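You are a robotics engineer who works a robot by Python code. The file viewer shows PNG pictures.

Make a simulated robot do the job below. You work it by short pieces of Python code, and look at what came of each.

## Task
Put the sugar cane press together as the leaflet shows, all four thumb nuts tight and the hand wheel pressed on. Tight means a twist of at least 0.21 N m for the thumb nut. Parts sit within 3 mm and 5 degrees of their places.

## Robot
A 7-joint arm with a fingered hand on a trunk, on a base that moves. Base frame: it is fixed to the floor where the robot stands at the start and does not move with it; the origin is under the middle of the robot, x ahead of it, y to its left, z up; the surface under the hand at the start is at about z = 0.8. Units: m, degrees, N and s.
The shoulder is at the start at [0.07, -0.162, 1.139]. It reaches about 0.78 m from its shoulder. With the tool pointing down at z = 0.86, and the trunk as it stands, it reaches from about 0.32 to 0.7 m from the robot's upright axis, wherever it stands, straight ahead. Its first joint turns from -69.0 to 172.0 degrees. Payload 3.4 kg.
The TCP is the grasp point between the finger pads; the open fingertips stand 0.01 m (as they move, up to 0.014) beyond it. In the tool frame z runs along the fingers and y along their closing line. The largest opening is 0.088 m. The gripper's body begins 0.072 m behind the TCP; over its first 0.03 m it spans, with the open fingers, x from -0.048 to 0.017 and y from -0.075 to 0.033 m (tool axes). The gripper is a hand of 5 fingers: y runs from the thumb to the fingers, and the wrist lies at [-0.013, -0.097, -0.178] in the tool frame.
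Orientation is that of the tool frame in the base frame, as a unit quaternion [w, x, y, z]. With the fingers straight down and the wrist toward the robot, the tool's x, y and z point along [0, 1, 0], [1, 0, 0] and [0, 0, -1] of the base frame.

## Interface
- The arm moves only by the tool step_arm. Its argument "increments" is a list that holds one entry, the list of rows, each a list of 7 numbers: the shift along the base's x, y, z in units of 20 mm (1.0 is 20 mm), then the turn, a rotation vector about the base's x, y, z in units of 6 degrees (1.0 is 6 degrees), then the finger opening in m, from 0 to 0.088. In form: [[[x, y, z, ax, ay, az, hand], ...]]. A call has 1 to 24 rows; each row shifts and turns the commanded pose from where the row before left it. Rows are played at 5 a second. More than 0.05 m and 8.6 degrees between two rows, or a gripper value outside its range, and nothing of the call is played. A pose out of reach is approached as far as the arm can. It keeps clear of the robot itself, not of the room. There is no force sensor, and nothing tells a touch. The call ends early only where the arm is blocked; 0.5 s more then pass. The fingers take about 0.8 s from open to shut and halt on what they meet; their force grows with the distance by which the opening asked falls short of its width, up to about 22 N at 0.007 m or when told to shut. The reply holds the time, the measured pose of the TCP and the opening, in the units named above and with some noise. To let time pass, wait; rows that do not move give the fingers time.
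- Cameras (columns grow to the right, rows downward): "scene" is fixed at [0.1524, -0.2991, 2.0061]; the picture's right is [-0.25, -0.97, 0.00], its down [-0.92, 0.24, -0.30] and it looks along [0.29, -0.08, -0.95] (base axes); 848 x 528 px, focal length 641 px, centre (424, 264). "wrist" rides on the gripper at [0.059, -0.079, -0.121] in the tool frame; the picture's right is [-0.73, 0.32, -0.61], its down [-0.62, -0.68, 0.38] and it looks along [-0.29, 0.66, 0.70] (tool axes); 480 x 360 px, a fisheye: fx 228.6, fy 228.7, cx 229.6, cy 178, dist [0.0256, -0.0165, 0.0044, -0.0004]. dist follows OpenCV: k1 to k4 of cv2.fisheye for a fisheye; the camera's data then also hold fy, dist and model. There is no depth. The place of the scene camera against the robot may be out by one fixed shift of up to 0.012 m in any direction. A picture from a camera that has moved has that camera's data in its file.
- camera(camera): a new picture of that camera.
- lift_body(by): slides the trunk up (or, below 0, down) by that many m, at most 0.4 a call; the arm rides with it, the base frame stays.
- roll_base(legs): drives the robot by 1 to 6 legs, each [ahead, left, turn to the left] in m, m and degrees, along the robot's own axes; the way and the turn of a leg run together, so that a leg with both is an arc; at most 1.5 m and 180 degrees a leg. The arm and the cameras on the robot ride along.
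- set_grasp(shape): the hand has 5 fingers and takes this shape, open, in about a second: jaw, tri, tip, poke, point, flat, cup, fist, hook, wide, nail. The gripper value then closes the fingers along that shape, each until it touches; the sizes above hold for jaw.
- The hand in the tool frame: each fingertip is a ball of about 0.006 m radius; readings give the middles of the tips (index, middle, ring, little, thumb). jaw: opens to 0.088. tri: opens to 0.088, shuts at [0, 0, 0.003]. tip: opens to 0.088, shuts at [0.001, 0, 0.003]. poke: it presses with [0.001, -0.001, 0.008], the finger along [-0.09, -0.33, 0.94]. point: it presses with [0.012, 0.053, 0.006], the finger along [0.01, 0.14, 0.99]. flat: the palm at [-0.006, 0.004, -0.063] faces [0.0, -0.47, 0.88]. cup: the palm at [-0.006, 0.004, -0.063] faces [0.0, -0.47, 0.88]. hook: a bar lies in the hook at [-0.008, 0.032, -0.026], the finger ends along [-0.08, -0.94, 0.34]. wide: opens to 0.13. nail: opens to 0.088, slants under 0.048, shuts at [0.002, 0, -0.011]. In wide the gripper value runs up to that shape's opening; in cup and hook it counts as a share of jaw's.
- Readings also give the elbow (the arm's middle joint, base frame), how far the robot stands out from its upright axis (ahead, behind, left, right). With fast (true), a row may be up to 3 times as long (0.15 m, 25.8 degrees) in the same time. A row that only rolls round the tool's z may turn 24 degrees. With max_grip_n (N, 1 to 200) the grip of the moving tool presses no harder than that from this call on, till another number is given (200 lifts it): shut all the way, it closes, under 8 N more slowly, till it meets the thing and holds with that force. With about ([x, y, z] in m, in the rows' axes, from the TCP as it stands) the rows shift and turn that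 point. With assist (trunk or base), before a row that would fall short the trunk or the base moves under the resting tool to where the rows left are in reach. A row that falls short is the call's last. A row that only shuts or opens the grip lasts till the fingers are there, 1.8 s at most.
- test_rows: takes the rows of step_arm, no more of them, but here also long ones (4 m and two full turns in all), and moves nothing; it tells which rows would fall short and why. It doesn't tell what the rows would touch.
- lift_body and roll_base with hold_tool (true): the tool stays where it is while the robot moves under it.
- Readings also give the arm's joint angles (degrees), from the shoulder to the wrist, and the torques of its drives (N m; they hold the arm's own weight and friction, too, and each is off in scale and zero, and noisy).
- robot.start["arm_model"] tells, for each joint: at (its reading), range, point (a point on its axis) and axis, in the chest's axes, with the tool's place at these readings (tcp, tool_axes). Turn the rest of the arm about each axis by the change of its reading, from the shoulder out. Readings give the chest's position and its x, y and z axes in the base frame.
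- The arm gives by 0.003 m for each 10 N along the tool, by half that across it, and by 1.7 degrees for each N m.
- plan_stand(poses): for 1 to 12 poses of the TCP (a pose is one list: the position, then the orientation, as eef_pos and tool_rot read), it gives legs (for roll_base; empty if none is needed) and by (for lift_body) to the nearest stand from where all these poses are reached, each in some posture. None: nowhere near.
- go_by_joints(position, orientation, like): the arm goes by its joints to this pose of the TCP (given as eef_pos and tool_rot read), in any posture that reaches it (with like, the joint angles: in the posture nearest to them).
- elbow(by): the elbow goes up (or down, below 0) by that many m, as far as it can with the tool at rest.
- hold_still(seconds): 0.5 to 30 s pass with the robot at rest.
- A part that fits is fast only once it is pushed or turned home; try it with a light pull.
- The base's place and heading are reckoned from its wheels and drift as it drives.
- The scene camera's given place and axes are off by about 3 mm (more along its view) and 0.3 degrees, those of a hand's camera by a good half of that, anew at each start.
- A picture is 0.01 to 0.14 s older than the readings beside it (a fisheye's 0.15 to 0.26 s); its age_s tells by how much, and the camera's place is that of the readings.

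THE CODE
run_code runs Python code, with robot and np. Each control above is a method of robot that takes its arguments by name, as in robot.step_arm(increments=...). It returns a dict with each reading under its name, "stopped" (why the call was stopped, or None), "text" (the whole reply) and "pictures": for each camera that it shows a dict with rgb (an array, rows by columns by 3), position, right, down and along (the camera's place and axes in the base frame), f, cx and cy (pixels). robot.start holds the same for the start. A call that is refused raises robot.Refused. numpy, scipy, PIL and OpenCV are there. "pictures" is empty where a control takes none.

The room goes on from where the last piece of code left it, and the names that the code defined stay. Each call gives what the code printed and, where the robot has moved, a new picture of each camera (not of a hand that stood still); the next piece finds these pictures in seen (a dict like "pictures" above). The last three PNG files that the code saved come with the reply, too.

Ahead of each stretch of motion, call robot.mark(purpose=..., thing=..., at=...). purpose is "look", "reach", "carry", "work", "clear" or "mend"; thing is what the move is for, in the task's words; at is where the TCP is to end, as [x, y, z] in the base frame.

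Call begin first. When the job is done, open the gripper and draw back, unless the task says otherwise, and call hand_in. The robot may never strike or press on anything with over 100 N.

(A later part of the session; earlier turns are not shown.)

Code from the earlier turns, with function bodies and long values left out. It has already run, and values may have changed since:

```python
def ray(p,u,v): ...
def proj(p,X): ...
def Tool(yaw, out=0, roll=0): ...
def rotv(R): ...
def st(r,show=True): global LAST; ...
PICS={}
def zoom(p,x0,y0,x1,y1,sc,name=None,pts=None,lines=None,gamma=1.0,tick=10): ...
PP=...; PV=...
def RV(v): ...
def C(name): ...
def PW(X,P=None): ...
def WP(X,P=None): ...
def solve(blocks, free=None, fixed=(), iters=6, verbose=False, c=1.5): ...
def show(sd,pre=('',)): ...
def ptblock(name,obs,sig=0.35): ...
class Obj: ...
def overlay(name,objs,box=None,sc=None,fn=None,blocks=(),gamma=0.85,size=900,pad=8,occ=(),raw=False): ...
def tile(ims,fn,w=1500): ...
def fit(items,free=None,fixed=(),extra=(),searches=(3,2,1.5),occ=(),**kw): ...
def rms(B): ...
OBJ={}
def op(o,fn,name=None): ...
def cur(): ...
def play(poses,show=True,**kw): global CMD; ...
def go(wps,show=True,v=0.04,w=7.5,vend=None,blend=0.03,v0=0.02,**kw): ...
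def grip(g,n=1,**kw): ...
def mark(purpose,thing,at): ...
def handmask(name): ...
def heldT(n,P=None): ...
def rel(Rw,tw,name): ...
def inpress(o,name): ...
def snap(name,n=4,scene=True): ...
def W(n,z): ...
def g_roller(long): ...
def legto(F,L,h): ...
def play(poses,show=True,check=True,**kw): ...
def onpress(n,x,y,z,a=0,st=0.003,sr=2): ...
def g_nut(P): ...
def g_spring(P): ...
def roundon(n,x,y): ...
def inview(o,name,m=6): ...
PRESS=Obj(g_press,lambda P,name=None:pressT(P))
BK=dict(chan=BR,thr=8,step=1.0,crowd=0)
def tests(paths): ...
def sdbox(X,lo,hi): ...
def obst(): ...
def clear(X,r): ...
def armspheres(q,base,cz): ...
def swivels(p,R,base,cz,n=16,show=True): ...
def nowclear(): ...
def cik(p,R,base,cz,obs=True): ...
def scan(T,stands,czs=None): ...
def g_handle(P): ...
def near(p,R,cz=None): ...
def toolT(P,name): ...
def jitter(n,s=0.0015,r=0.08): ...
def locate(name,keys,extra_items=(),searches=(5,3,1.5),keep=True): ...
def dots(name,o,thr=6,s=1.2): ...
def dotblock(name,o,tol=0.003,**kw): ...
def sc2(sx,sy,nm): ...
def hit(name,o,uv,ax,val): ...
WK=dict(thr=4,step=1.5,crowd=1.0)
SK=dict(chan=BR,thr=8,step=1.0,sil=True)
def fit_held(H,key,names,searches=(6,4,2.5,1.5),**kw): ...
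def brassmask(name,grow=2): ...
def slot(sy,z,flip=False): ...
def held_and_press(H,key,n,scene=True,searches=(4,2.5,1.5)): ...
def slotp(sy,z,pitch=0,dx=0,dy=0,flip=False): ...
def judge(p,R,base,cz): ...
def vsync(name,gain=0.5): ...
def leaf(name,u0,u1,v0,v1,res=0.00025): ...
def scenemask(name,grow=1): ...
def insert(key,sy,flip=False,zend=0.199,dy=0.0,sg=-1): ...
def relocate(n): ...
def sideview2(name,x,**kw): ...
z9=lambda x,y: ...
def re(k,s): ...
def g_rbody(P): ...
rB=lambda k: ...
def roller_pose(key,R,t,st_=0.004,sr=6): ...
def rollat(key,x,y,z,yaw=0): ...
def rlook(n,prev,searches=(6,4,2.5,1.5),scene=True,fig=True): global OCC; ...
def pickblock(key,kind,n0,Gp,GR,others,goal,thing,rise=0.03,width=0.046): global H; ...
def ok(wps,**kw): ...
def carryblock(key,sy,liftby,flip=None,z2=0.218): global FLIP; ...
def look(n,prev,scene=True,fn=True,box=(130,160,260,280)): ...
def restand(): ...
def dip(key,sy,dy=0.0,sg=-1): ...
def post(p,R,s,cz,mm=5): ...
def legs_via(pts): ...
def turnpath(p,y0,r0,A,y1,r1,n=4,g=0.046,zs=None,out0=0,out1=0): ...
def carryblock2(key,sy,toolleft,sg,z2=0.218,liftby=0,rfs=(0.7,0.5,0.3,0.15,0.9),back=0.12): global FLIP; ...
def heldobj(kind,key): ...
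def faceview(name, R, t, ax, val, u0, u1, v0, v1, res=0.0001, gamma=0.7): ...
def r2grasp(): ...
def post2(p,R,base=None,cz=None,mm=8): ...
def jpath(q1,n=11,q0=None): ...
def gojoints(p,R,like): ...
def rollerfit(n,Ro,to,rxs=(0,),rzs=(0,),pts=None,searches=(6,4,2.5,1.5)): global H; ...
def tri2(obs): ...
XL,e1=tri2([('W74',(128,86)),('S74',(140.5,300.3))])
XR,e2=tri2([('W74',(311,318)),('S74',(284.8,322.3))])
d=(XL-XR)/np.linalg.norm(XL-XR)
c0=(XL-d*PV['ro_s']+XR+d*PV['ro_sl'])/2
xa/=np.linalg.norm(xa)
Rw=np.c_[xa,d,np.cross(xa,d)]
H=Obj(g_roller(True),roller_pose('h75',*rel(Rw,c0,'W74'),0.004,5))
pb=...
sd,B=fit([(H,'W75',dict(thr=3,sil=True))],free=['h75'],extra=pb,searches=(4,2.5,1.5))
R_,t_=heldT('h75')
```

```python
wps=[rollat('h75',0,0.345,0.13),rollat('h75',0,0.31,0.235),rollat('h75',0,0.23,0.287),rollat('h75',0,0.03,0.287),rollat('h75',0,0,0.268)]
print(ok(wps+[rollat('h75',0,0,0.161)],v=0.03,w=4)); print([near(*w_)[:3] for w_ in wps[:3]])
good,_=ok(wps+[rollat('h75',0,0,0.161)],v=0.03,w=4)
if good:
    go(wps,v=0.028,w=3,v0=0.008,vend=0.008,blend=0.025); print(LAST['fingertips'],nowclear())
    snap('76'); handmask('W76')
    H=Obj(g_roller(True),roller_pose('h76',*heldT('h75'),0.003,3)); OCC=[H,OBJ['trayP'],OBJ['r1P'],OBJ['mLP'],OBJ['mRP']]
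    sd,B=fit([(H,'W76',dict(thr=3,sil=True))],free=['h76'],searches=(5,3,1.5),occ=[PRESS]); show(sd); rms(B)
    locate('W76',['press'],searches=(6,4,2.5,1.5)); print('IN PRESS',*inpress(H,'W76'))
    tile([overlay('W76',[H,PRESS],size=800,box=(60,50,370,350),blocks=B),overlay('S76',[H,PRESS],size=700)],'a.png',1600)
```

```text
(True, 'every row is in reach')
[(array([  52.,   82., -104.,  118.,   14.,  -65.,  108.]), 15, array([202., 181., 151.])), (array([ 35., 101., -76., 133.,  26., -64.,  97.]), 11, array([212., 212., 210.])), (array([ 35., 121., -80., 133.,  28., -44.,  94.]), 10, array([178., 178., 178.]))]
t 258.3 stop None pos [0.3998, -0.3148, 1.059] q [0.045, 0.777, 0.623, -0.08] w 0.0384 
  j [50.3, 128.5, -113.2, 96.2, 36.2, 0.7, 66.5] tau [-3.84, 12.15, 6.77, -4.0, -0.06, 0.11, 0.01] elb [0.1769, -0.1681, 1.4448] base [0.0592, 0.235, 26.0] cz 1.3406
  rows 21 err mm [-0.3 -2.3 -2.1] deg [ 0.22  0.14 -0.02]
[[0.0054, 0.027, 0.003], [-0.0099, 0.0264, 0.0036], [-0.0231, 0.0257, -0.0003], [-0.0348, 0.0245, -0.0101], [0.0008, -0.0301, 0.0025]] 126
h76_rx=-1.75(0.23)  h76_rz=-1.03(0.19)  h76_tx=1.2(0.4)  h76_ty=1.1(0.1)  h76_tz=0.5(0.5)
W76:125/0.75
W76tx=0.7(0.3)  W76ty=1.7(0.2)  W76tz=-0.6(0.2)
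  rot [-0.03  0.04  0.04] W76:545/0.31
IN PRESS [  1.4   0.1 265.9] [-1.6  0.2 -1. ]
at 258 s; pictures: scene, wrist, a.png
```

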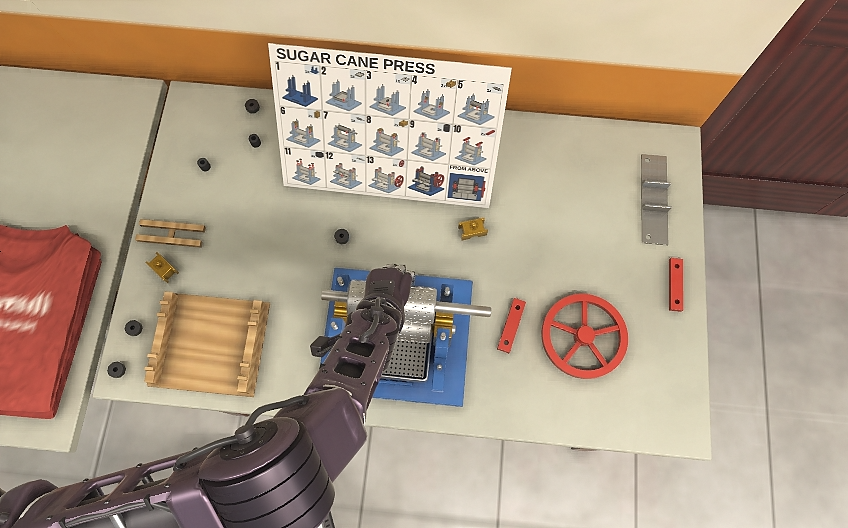

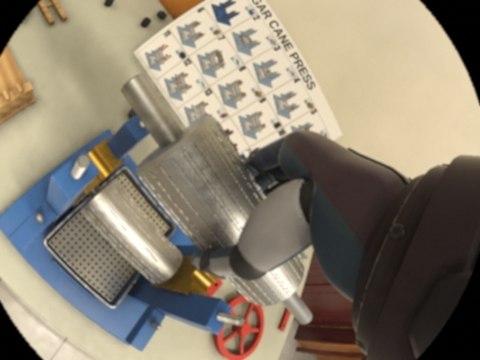

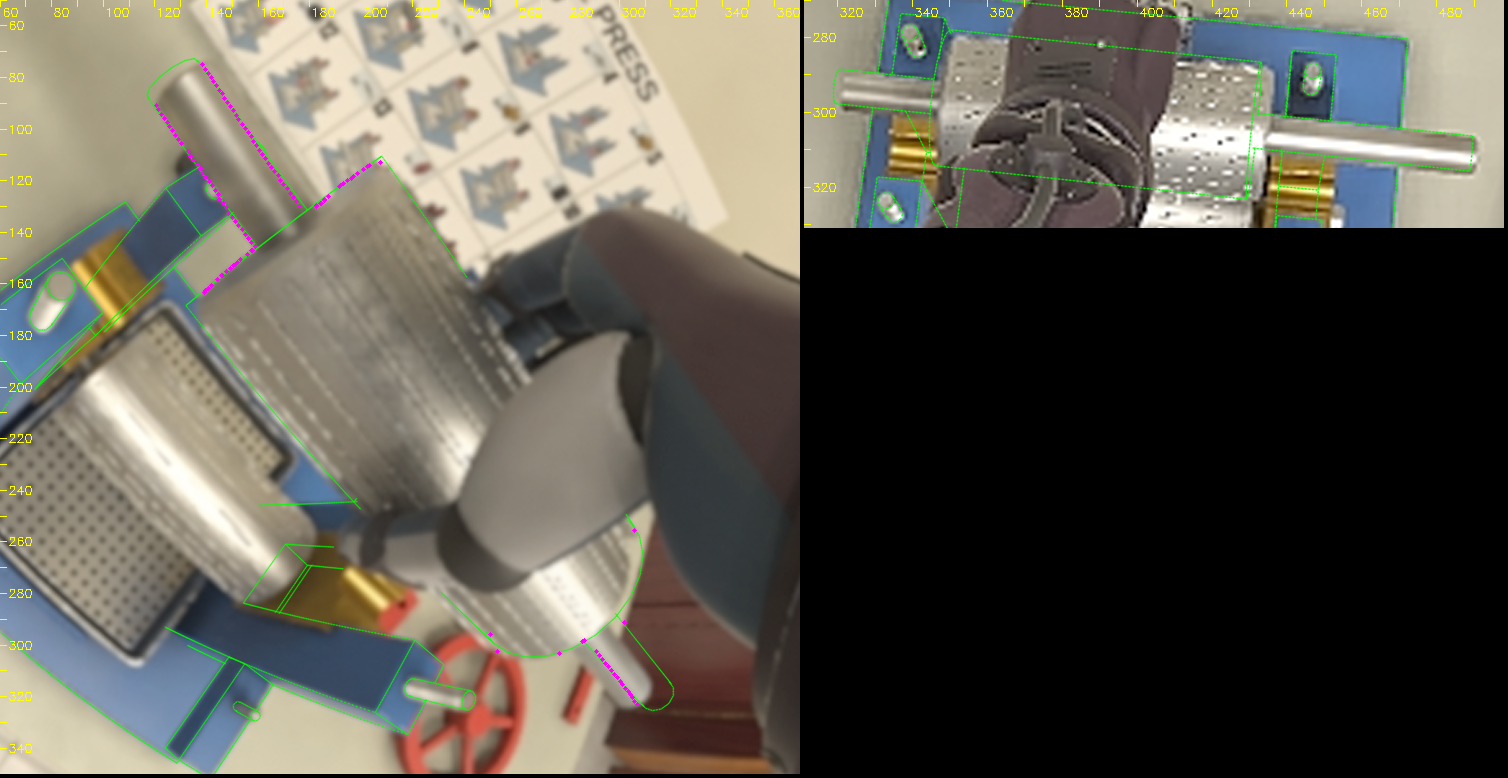

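```python
tile([zoom(PICS['W76'],110,62,170,122,6),zoom(PICS['W76'],270,280,330,340,6),zoom(PICS['S76'],315,275,360,320,10),zoom(PICS['S76'],420,280,500,330,10)],'a.png',1600)
```

```text
at 258 s; pictures: a.png
```

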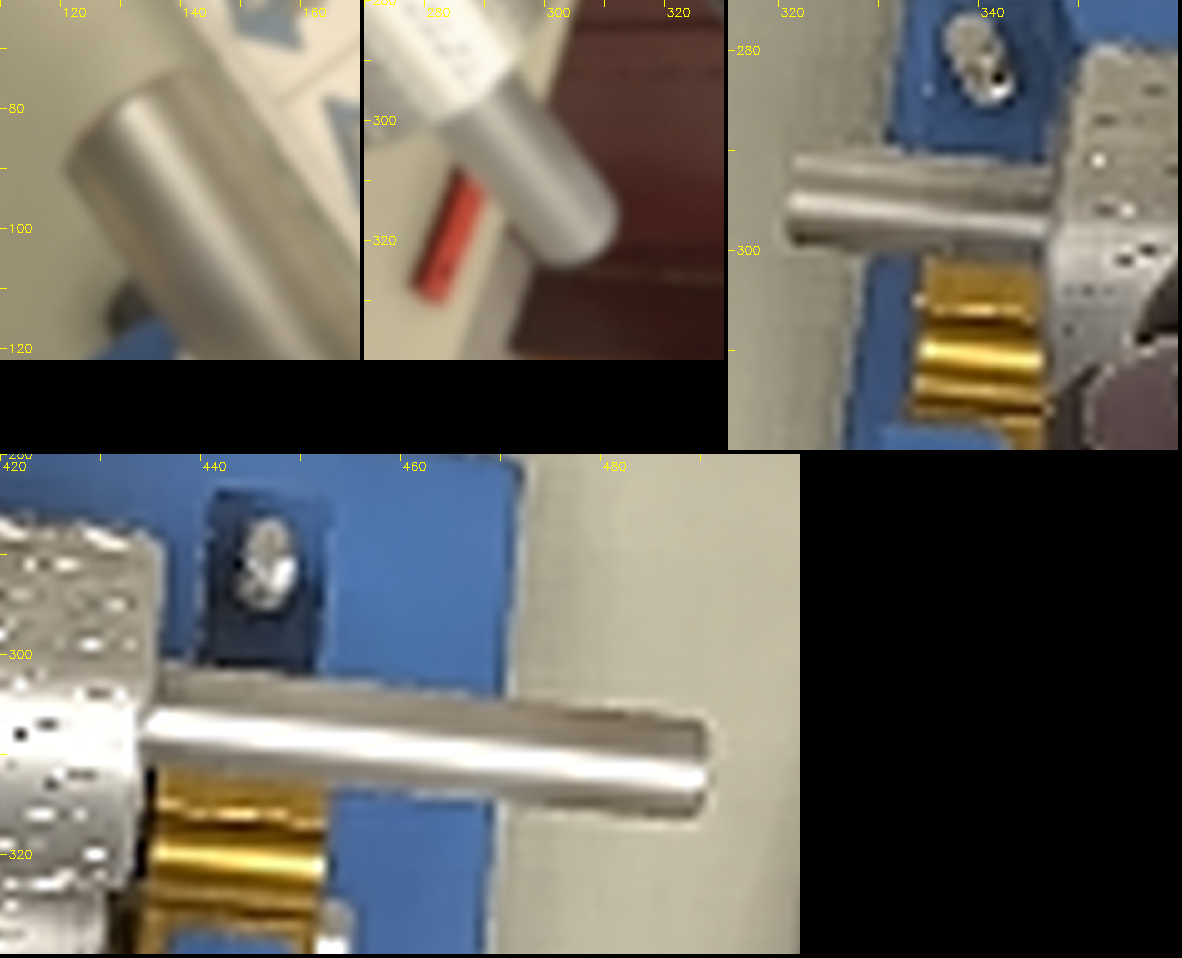

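```python
def rpts(n,sl,sr,bl=None,br_=None,wl=None,wr=None):
    o=[(op(H,lambda P:[0,P['ro_s'],0],'W'+n),sl),(op(H,lambda P:[0,-P['ro_sl'],0],'W'+n),sr)]
    if bl: o.append((op(H,lambda P:[0,P['ro_l'],0],'W'+n),bl))
    if br_: o.append((op(H,lambda P:[0,-P['ro_l'],0],'W'+n),br_))
    pb=[ptblock('S'+n,[x for x in o if x[1]],0.35)]
    o=[x for x in[(op(H,lambda P:[0,P['ro_s'],0],'W'+n),wl),(op(H,lambda P:[0,-P['ro_sl'],0],'W'+n),wr)] if x[1]]
    if o: pb.append(ptblock('W'+n,o,1.0))
    return pb
for k,s_ in(('ro_l',0.002),('ro_s',0.0015),('ro_sl',0.0015)): PP[k]=(PV[k],s_)
pb=rpts('76',(321.4,295.0),(490.3,311.5),(347.5,297.4),(434.7,305.9),(132,81.5),(305,317.5))
sd=solve(pb,free=['h76','ro_l','ro_s']); show(sd); print(inpress(H,'W76'))
sd,B=fit([(H,'W76',dict(thr=3,sil=True))],free=['h76','ro_l','ro_s'],extra=pb,searches=(2,1.5)); show(sd); rms(B); R_,t_=heldT('h76'); print(t_,R_[:,1]); print(inpress(H,'W76')); print([f(PV).round(1) for f in pb])
tile([overlay('W76',[H,PRESS],size=800,box=(60,50,370,350),blocks=B),overlay('S76',[H,PRESS],size=700)],'a.png',1600)
```

```text
h76_rx=2.89(0.42)  h76_rz=0.57(0.20)  h76_tx=-0.6(0.4)  h76_ty=-1.8(0.4)  h76_tz=0.2(0.9)  ro_l=65.8(0.4)  ro_s=105.1(0.5)  ro_sl=150.4(0.6)
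(array([ -0.3,  -2.8, 265.6]), array([3.1, 0.2, 0.6]))
h76_rx=2.45(0.27)  h76_rz=0.47(0.19)  h76_tx=-0.7(0.3)  h76_ty=-1.8(0.3)  h76_tz=-0.2(0.5)  ro_l=65.8(0.3)  ro_s=105.5(0.4)  ro_sl=150.2(0.6)
W76:77/0.71
[-0.0027 -0.0011 -0.0079] [ 0.9657  0.126  -0.2272]
(array([ -0.4,  -2.8, 265.2]), array([2.6, 0.2, 0.5]))
[array([-0.1, -0.1, -0.1,  0.1,  0.4,  0.4,  0. ,  0.5]), array([-2.1,  0. ,  0.6,  0.2])]
at 258 s; pictures: a.png
```

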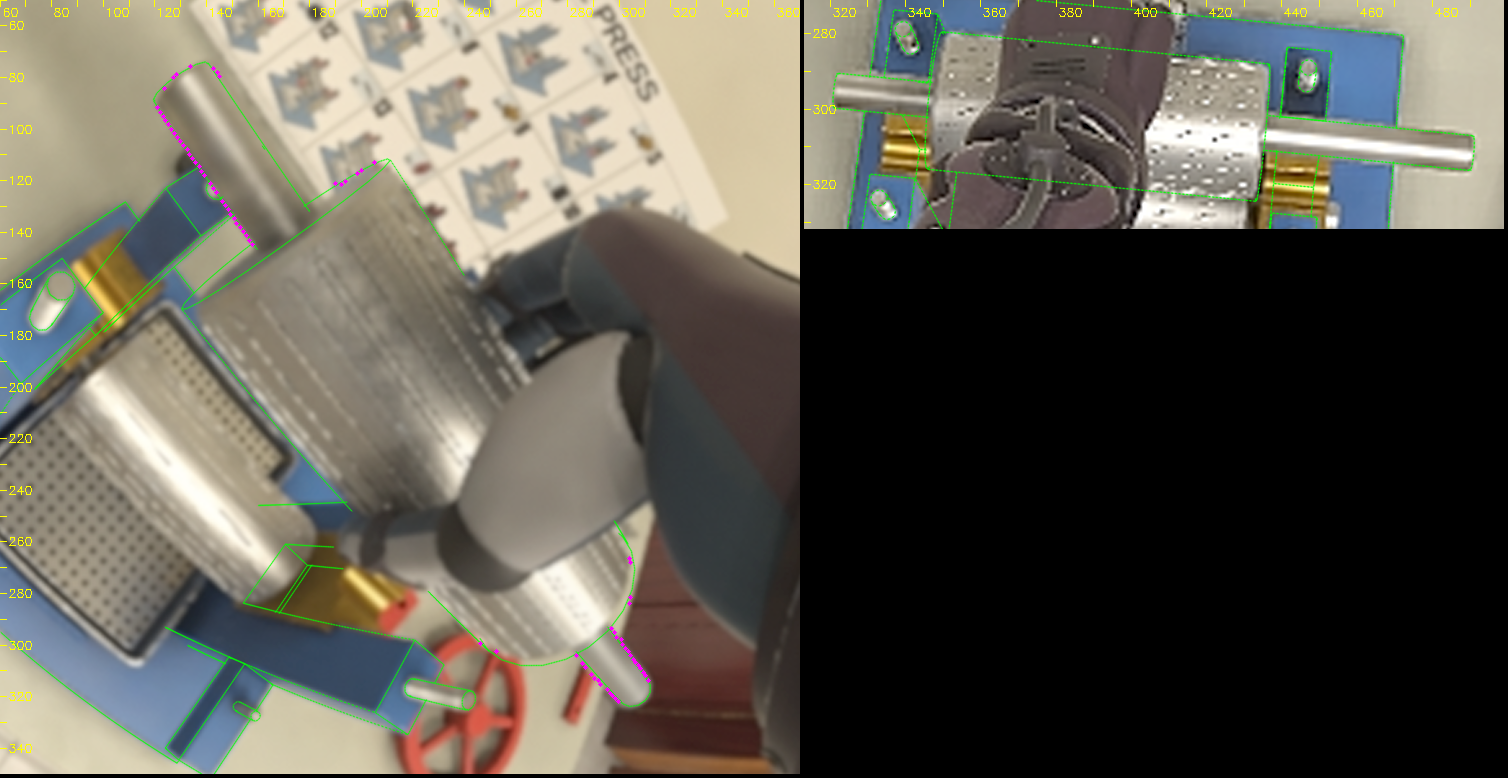

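```python
vsync('W76',0.5)
wps=[rollat('h76',0,0.0003,0.235),rollat('h76',0,0.0003,0.172)]
go(wps,v=0.014,w=2,v0=0.006,vend=0.006,blend=0.01); print(LAST['fingertips'],nowclear())
snap('77'); handmask('W77')
H=Obj(g_roller(True),roller_pose('h77',*heldT('h76'),0.003,3)); OCC=[H,OBJ['trayP'],OBJ['r1P'],OBJ['mLP'],OBJ['mRP']]
locate('W77',['press'],searches=(6,4,2.5,1.5)); print('IN PRESS',*inpress(H,'W77'))
tile([overlay('W77',[H,PRESS],size=700,box=(60,50,370,350)),overlay('S77',[H,PRESS],size=800),zoom(PICS['S77'],320,290,365,330,10),zoom(PICS['S77'],420,295,495,335,10)],'a.png',1600)
```

```text
vsync mm [-0.1 -1.  -2.6] deg [0.23 0.09 0.05]
t 260.4 stop None pos [0.4018, -0.3115, 0.9665] q [0.058, 0.779, 0.617, -0.099] w 0.0382 
  j [80.3, 124.2, -133.1, 89.2, 26.8, -9.5, 62.5] tau [-4.5, 3.5, 8.0, -2.07, -0.34, 0.07, -0.03] elb [0.1648, -0.1859, 1.3479] base [0.0592, 0.235, 26.0] cz 1.3406
  rows 8 err mm [ 0.4 -0.4  1.2] deg [-0.05 -0.01 -0.2 ]
[[0.0054, 0.027, 0.003], [-0.0087, 0.0261, 0.0035], [-0.0231, 0.0257, -0.0003], [-0.0354, 0.0235, -0.0098], [0.0008, -0.0301, 0.0025]] 41
W77tx=2.1(0.1)  W77ty=1.8(0.1)  W77tz=-0.7(0.1)
  rot [-0.05 -0.07  0.04] W77:813/0.49
IN PRESS [  1.3   1.6 172.7] [-0.  -0.  -0.1]
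at 260 s; pictures: scene, wrist, a.png
```

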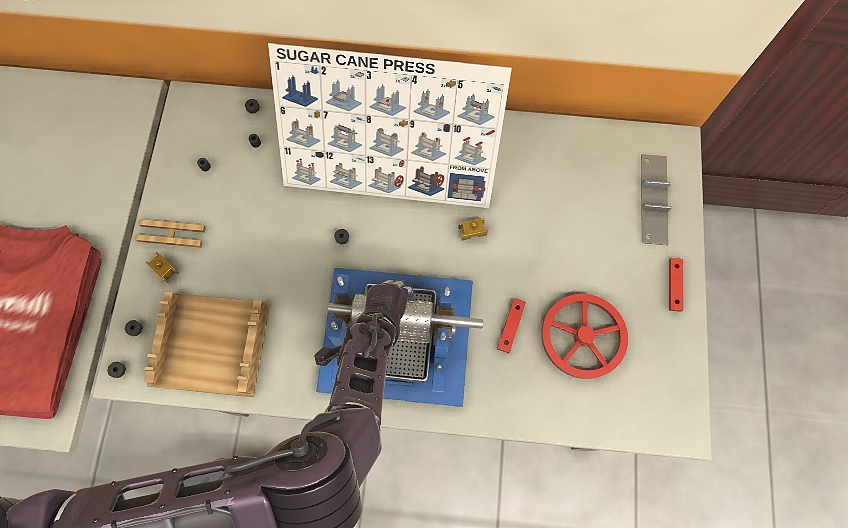

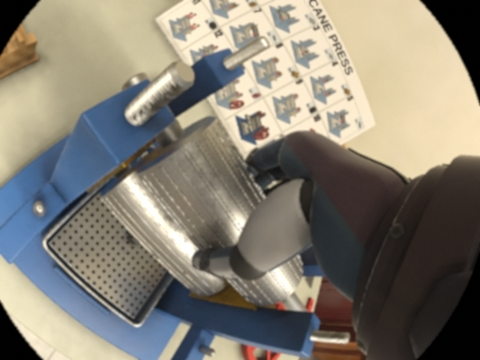

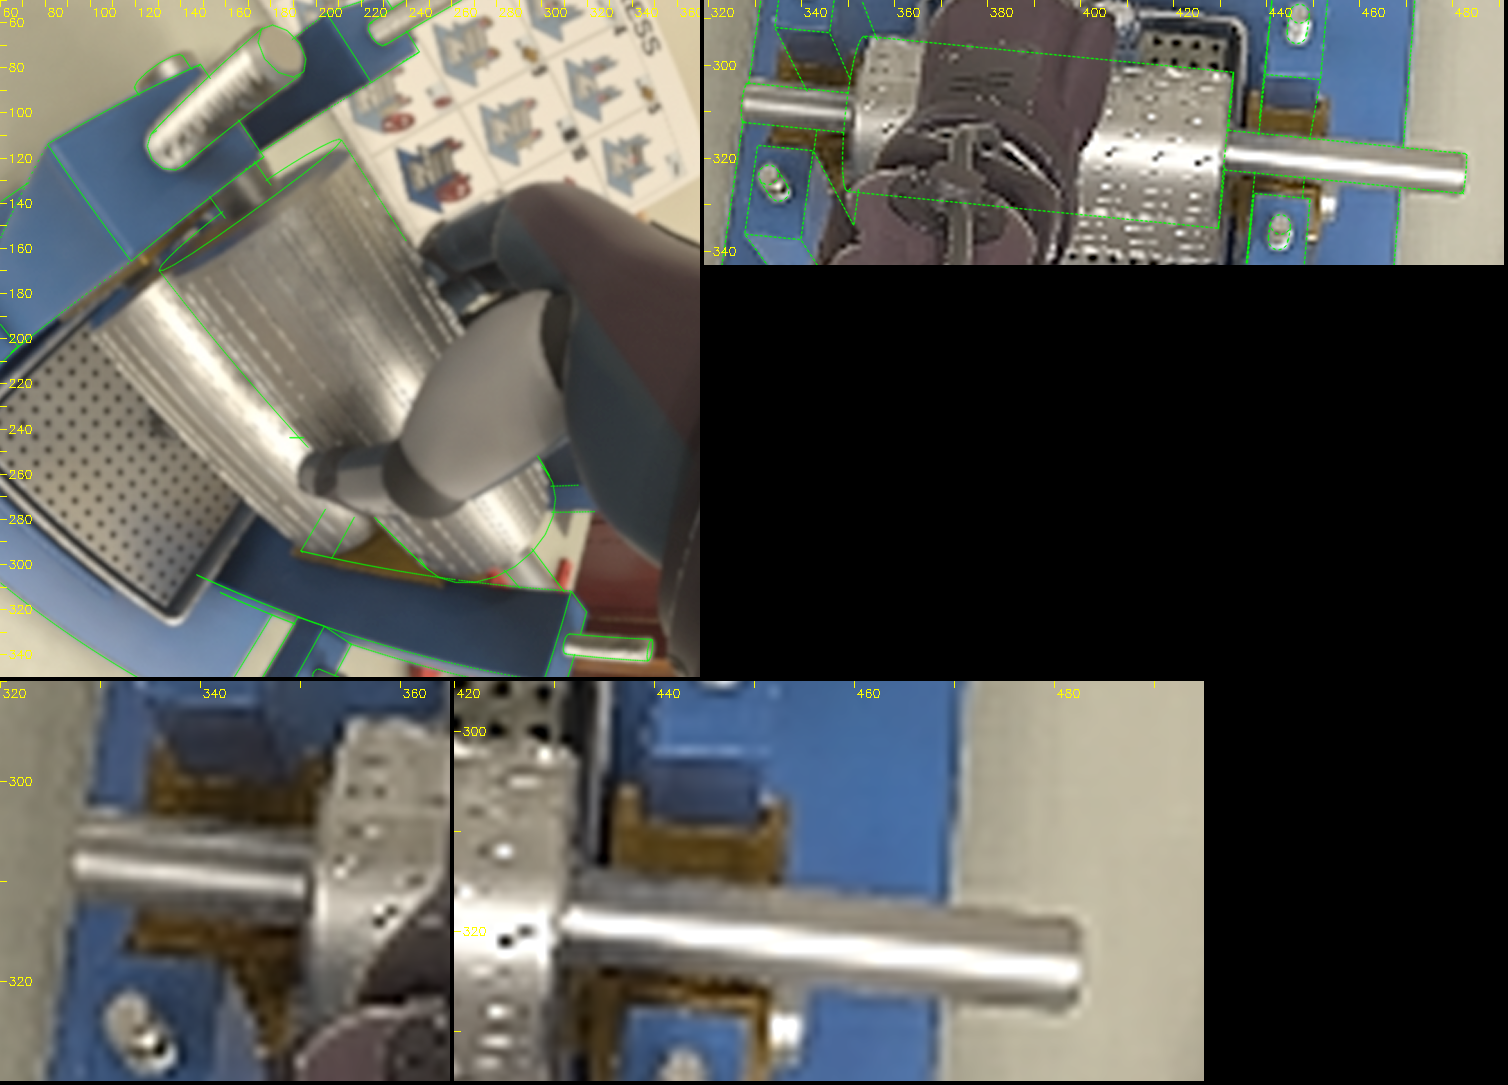

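```python
pb=rpts('77',(327.3,307.7),(482.7,323.3),(350.8,310.0),(430.9,318.2))
sd,B=fit([(H,'W77',dict(thr=3,sil=True))],free=['h77'],extra=pb,searches=(2,1.5),occ=[PRESS]); show(sd); rms(B); print(inpress(H,'W77')); print([f(PV).round(1) for f in pb])
vsync('W77',0.8)
go([rollat('h77',0,0,0.166),rollat('h77',0,0,0.1595)],v=0.004,w=2,vend=0.003,blend=0); print(LAST['fingertips'])
snap('78'); handmask('W78')
H=Obj(g_roller(True),roller_pose('h78',*heldT('h77'),0.003,3)); OCC[0]=H
locate('W78',['press'],searches=(6,4,2.5,1.5)); print('IN PRESS',*inpress(H,'W78'))
tile([overlay('W78',[H,PRESS],size=700,box=(60,50,370,350)),overlay('S78',[H,PRESS],size=800),zoom(PICS['S78'],320,290,365,330,10),zoom(PICS['S78'],420,295,495,335,10)],'a.png',1600)
```

```text
h77_rx=0.44(0.37)  h77_rz=-0.08(0.22)  h77_tx=0.2(0.3)  h77_ty=-0.4(0.2)  h77_tz=-0.2(0.5)
W77:42/0.50
(array([  1.5,   1.3, 172.6]), array([ 0.4, -0. , -0.2]))
[array([ 1.8,  0. , -0.5,  0.3,  2.9,  0.4,  1.2,  0. ])]
vsync mm [1.7 0.8 0.7] deg [-0.04 -0.03 -0.14]
t 261.5 stop None pos [0.4009, -0.3121, 0.9554] q [0.058, 0.778, 0.617, -0.101] w 0.0382 
  j [84.1, 124.2, -136.3, 87.5, 25.5, -9.6, 62.1] tau [-4.19, 2.49, 7.03, -1.97, -0.38, 0.03, -0.02] elb [0.1602, -0.1809, 1.3357] base [0.0592, 0.235, 26.0] cz 1.3407
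  rows 4 err mm [-0.3 -1.1  2.5] deg [ 0.22  0.03 -0.22]
[[0.0054, 0.027, 0.003], [-0.0087, 0.0261, 0.0035], [-0.0229, 0.0265, 0.0], [-0.0347, 0.0236, -0.0104], [0.0008, -0.0301, 0.0025]]
W78tx=0.2(0.1)  W78ty=2.2(0.1)  W78tz=1.0(0.1)
  rot [-0.09  0.02 -0.02] W78:911/0.46
IN PRESS [ -0.4  -0.4 161.8] [ 0.2 -0.  -0.1]
at 262 s; pictures: scene, wrist, a.png
```

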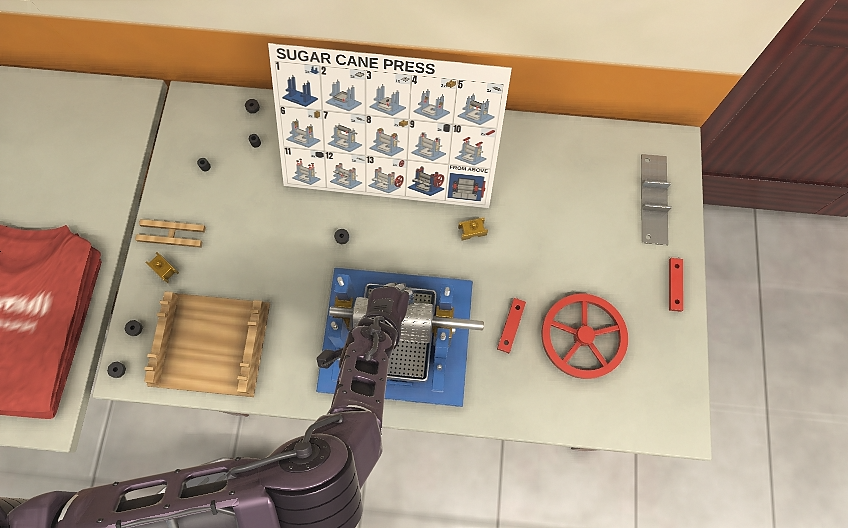

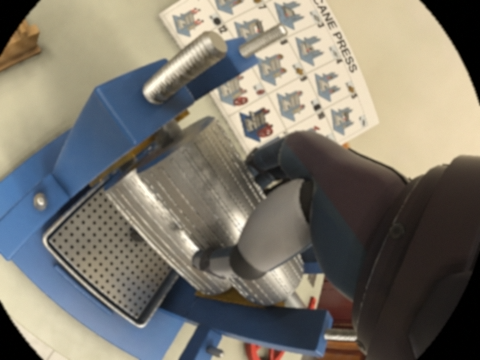

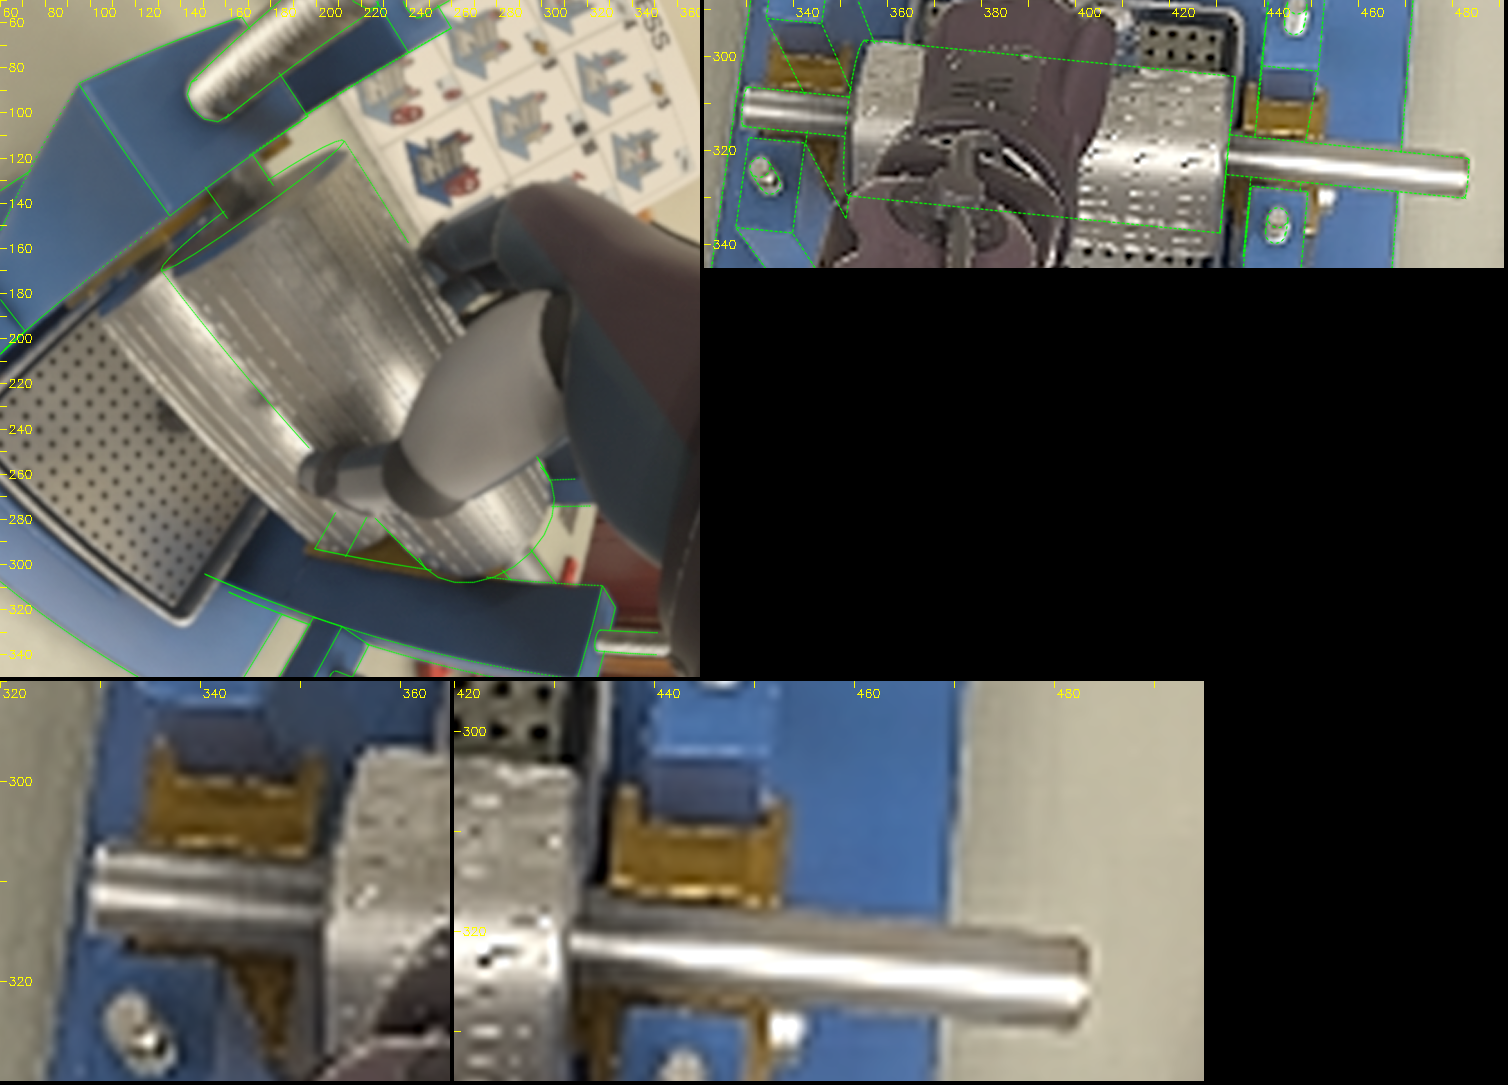

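```python
p,R=cur()
go([(p+[0,0,-0.002],R)],v=0.003)
mark('clear','long-shaft roller',p+[0,0,0.11])
grip(0.074)
p,R=cur(); print(ok([(p+[0,0,0.05],R),(p+[0,0,0.125],Tool(-20,0,-6))]))
go([(p+[0,0,0.045],R),(p+[0,0,0.125],Tool(-20,0,-6))],v=0.03,v0=0.008,w=4)
snap('79'); handmask('W79'); OCC=[OBJ['trayP'],OBJ['r1P'],OBJ['mLP'],OBJ['mRP']]
OBJ['r2P']=Obj(g_roller(True),onpress('r2P',0,0,0.161,st=0.002,sr=1)); PP['r2P_ry']=(0,0); OCC.append(OBJ['r2P'])
locate('W79',['press'],searches=(6,4,2.5,1.5))
sd,B=fit([(OBJ['r2P'],'W79',dict(thr=3,sil=True)),(OBJ['r2P'],'S79',dict(thr=6,sil=True,step=1.0,sel=lambda I,u:(u[:,0]<352)|(u[:,0]>420)))],free=['r2P'],searches=(2.5,1.5),occ=[PRESS]+OCC); show(sd); rms(B)
tile([overlay('W79',[OBJ['r2P'],PRESS,OBJ['mLP'],OBJ['mRP']],size=800,pad=30),overlay('S79',[OBJ['r2P'],PRESS],size=750)],'a.png',1600)
```

```text
t 262.1 stop None pos [0.4008, -0.312, 0.9549] q [0.059, 0.779, 0.616, -0.101] w 0.0382 
  j [84.6, 124.1, -136.6, 87.2, 25.4, -9.6, 62.0] tau [-4.03, 1.92, 4.75, -1.56, -0.24, -0.14, -0.04] elb [0.1626, -0.1839, 1.3335] base [0.0592, 0.235, 26.0] cz 1.3409
  rows 1 err mm [-0.4 -1.   4. ] deg [ 0.12 -0.06 -0.37]
t 264.0 stop None pos [0.3992, -0.3116, 0.952] q [0.059, 0.778, 0.617, -0.101] w 0.0737 
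  j [85.4, 123.9, -137.4, 86.5, 25.3, -9.3, 62.0] tau [-3.59, 0.77, 3.9, -1.19, -0.17, 0.06, -0.01] elb [0.1661, -0.1861, 1.3313] base [0.0592, 0.235, 26.0] cz 1.3403
  rows 1 err mm [-2.  -0.6  1.1] deg [ 0.13 -0.04 -0.21]
(True, 'every row is in reach')
t 265.7 stop None pos [0.4015, -0.3122, 1.076] q [0.03, 0.82, 0.57, -0.044] w 0.0737 
  j [47.9, 130.1, -111.0, 97.3, 42.3, 0.5, 70.2] tau [-3.64, 9.02, 3.97, -1.95, -0.15, 0.0, 0.01] elb [0.1728, -0.1653, 1.4548] base [0.0592, 0.235, 26.0] cz 1.3403
  rows 6 err mm [ 0.3 -1.2  0.1] deg [-0.08  0.09 -0.14]
W79tx=1.3(0.3)  W79ty=2.2(0.2)  W79tz=-0.9(0.2)
  rot [0.03 0.03 0.01] W79:635/0.45
r2P_rx=-0.05(0.39)  r2P_rz=0.35(0.14)  r2P_tx=-0.5(0.3)  r2P_ty=-0.1(0.2)  r2P_tz=161.7(0.8)
W79:156/0.53 S79:175/0.67
at 266 s; pictures: scene, wrist, a.png
```

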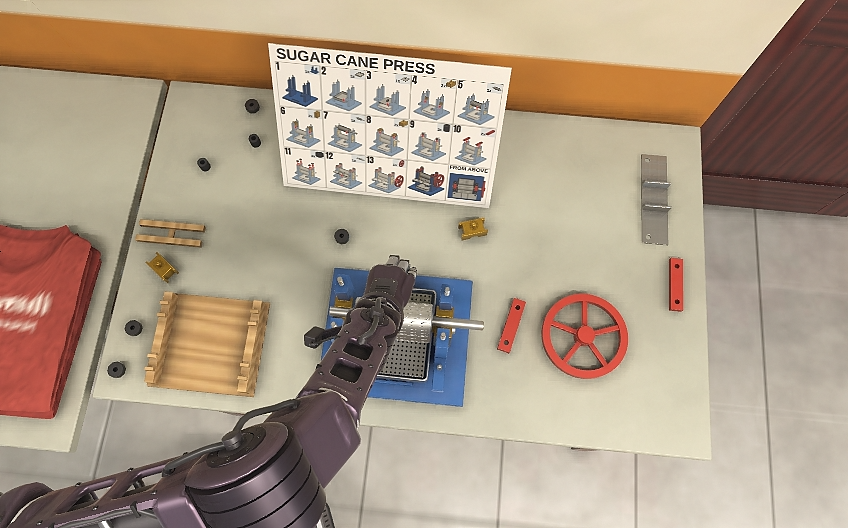

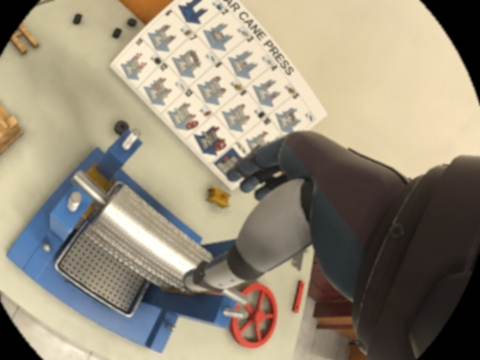

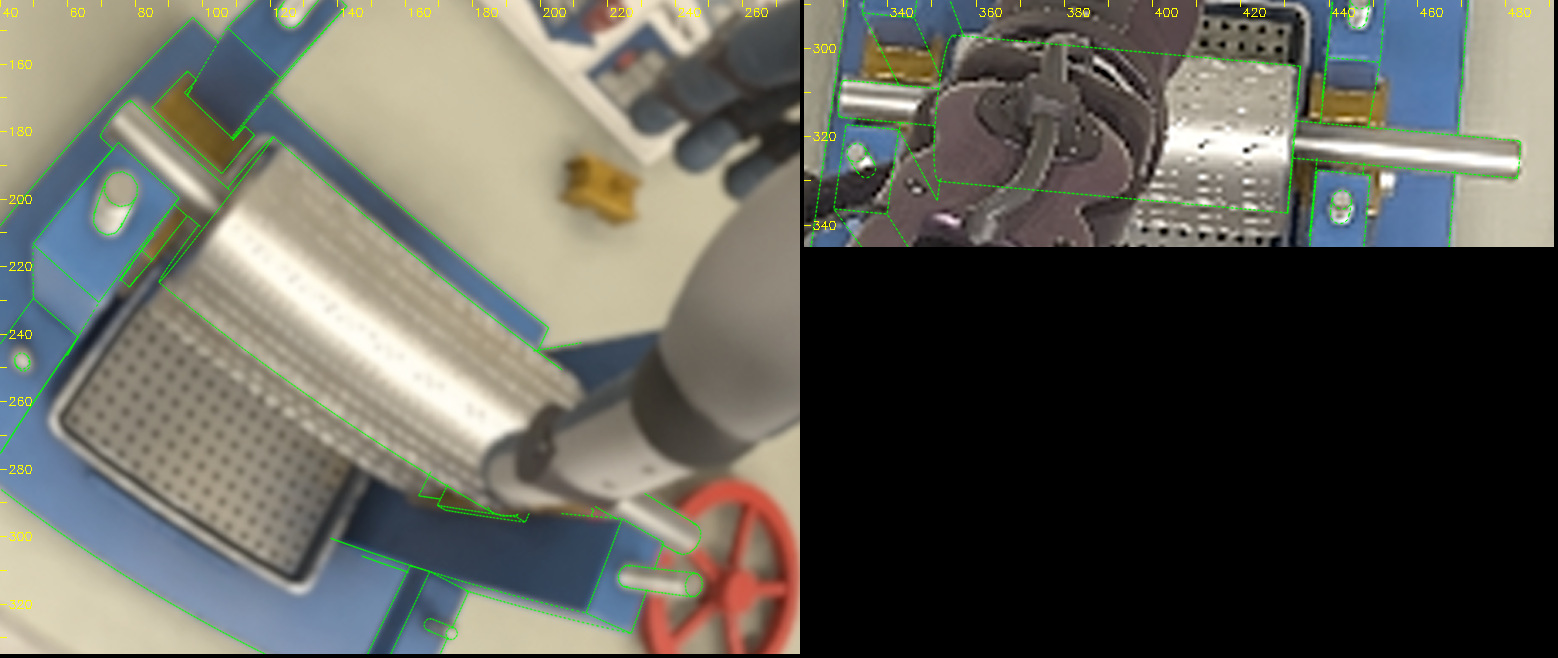

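```python
EXTRA=[(np.array([-.028,-.066,.07]),np.array([.028,.066,.19])),(np.array([-.008,-.151,.153]),np.array([.008,.106,.17]))]
sd,B=fit([(OBJ['tB'],'S79',SK),(OBJ['tB'],'W73',BK),(OBJ['tB'],'W70',BK)],free=['tB_'],searches=(2,1.5)); show(sd); rms(B)
Gp=W('tB',0.0); Gp[2]=PV['tab']+0.015; GR=Tool(PV['tB_a']-90,0,-13); A=Gp+[0,0,0.07]
p,R=cur(); mid=PW([0.03,0.22,0.27])
SR=Tool(-110.3,0,-13)
for rf in(0.2,0.5,0.8):
    wps=[(mid,RV(rotv(GR@R.T)*rf)@R,0.06),(A,GR,0.046)]
    print(rf,ok(wps),ok(wps+[(Gp,GR)]),ok(wps+[(Gp,GR),(Gp+[0,0,0.05],GR),(PW([0.03,0.2,0.265]),Tool(-85,0,-13)),(PW([0,0.085,0.265]),SR),(PW([0,0.085,0.198]),SR)]))
post2(Gp,GR)
```

```text
tB_a=32.56(0.24)  tB_x=639.6(0.1)  tB_y=99.7(0.1)
S79:105/0.28 W73:235/0.54 W70:184/0.66
0.2 (True, 'every row is in reach') (True, 'every row is in reach') (False, 'would fall short: row 11, 12, 13, 14, 15 (row 11: joint 3, 6 at its end (1 is at the shoulder); short by 0.055 m and 4.0 degrees; another posture of the arm reaches the last pose; with assist the robo')
0.5 (False, 'would fall short: row 11, 12, 13, 14, 15 (row 11: joint 1 at its end (1 is at the shoulder); short by 0.032 m and 2.0 degrees; another posture of the arm reaches the last pose; with assist the robot l') (False, 'would fall short: row 11, 12, 13, 14, 15, 16, 17 (row 11: joint 1 at its end (1 is at the shoulder); short by 0.023 m and 1.0 degrees; another posture of the arm reaches the last pose; with assist the') (False, 'would fall short: row 6, 7, 8, 9, 10 (row 6: joint 1 at its end (1 is at the shoulder); short by 0.081 m and 4.0 degrees; another posture of the arm reaches the last pose; with assist the robot looks ')
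0.8 (False, 'would fall short: row 11, 12, 13, 14, 15 (row 11: joint 1 at its end (1 is at the shoulder); short by 0.037 m and 1.0 degrees; another posture of the arm reaches the last pose; with assist the robot l') (False, 'would fall short: row 11, 12, 13, 14, 15, 16, 17 (row 11: joint 1 at its end (1 is at the shoulder); short by 0.028 m and 1.0 degrees; another posture of the arm reaches the last pose; with assist the') (False, 'would fall short: row 5, 6, 7, 8, 9, 10 (row 5: joint 1 at its end (1 is at the shoulder); short by 0.006 m and 0.0 degrees; another posture of the arm reaches the last pose; with assist the robot loo')
   [ 31   8  16  41 -42 -73  74] 8 94 [0.37 0.16 1.09]
   [ 32   6  23  41 -49 -71  72] 10 94 [0.37 0.17 1.1 ]
   [ 33   3  31  41 -55 -68  70] 12 94 [0.37 0.18 1.1 ]
   [ 35   1  38  41 -62 -66  68] 15 94 [0.37 0.19 1.1 ]
   [  64   27 -136   41   80  -58  119] 10 94 [0.46 0.13 1.2 ]
   [  62   28 -128   41   73  -61  118] 19 94 [0.46 0.12 1.19]
   [  59   30 -119   41   66  -64  116] 16 94 [0.45 0.11 1.18]
   [  56   31 -110   41   59  -67  115] 14 94 [0.45 0.1  1.18]
   [  54   32 -101   41   53  -69  113] 11 94 [0.44 0.1  1.17]
   [ 50  32 -92  41  46 -72 111] 9 94 [0.44 0.09 1.16]
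at 266 s; pictures: scene, wrist
```

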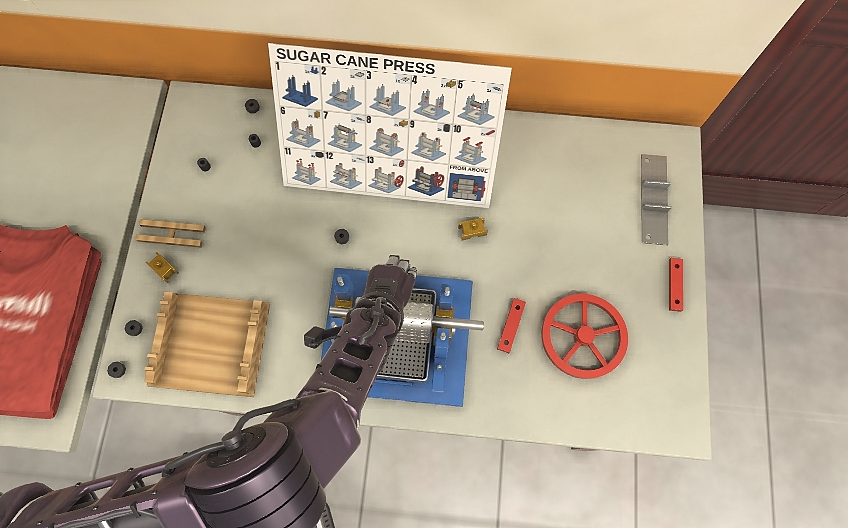

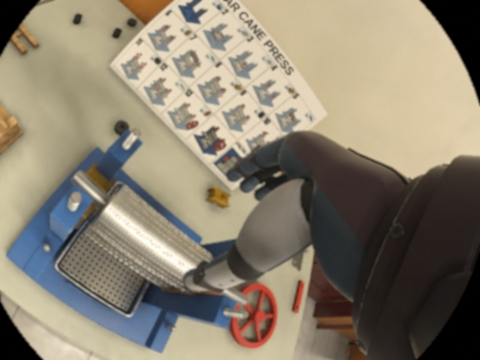

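```python
wps=[(mid,RV(rotv(GR@R.T)*0.15)@R,0.06),(A,GR,0.046)]
for yw,rl in((-60,-8),(-70,-8),(-60,0)):
    print(yw,ok(wps+[(Gp,GR),(Gp+[0,0,0.04],GR),(PW([0.02,0.2,0.265]),Tool(yw,0,rl)),(PW([0,0.085,0.265]),SR),(PW([0,0.085,0.198]),SR)]))
mark('reach','top bearing block (left)',Gp)
st(robot.set_grasp(shape='tri'),False); CMD[2]=0.088
go(wps); print(nowclear())
snap('80'); brassmask('W80')
B=locate('W80',['press','sA','sB','nC','nD','nA'],[(OBJ['tB'],'W80',WK)],searches=(6,4,2.5,1.5))
tile([overlay('W80',[PRESS,OBJ['tB'],OBJ['nA'],OBJ['sA'],OBJ['sB'],OBJ['nC']],box=(0,0,480,360),size=1100,blocks=B),overlay('W80',[OBJ['tB']],size=400,pad=20)],'a.png',1600)
```

```text
-60 (False, 'would fall short: row 11, 12, 13, 14, 15, 16, 17 (row 11: joint 3, 6 at its end (1 is at the shoulder); short by 0.027 m and 0.0 degrees; another posture of the arm reaches the last pose; with assist ')
-70 (False, 'would fall short: row 11, 12, 13, 14, 15, 16 (row 11: joint 3, 6 at its end (1 is at the shoulder); short by 0.051 m and 2.0 degrees; another posture of the arm reaches the last pose; with assist the ')
-60 (False, 'would fall short: row 11, 12, 13 (row 11: joint 3, 6 at its end (1 is at the shoulder); short by 0.021 m and 1.0 degrees; another posture of the arm reaches the last pose; with assist the robot looks ')
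t 270.8 stop None pos [0.641, 0.0953, 0.8872] q [0.03, 0.954, 0.279, -0.109] w 0.0454 
  j [70.3, 41.7, -118.2, 66.4, 61.2, -74.9, 122.6] tau [12.46, 2.94, 3.38, -0.78, -0.46, -0.47, 0.06] elb [0.477, 0.0582, 1.2471] base [0.0592, 0.235, 26.0] cz 1.3393
  rows 15 err mm [-4.1  0.2  0.5] deg [0.19 0.09 0.27]
166
W80tx=0.1(0.2)  W80ty=1.2(0.2)  W80tz=0.1(0.4)
  rot [-0.04  0.06 -0.05] W80:79/0.53 W80:65/0.46 W80:46/0.24 W80:10/1.82 W80:172/0.66
at 271 s; pictures: scene, wrist, a.png
```

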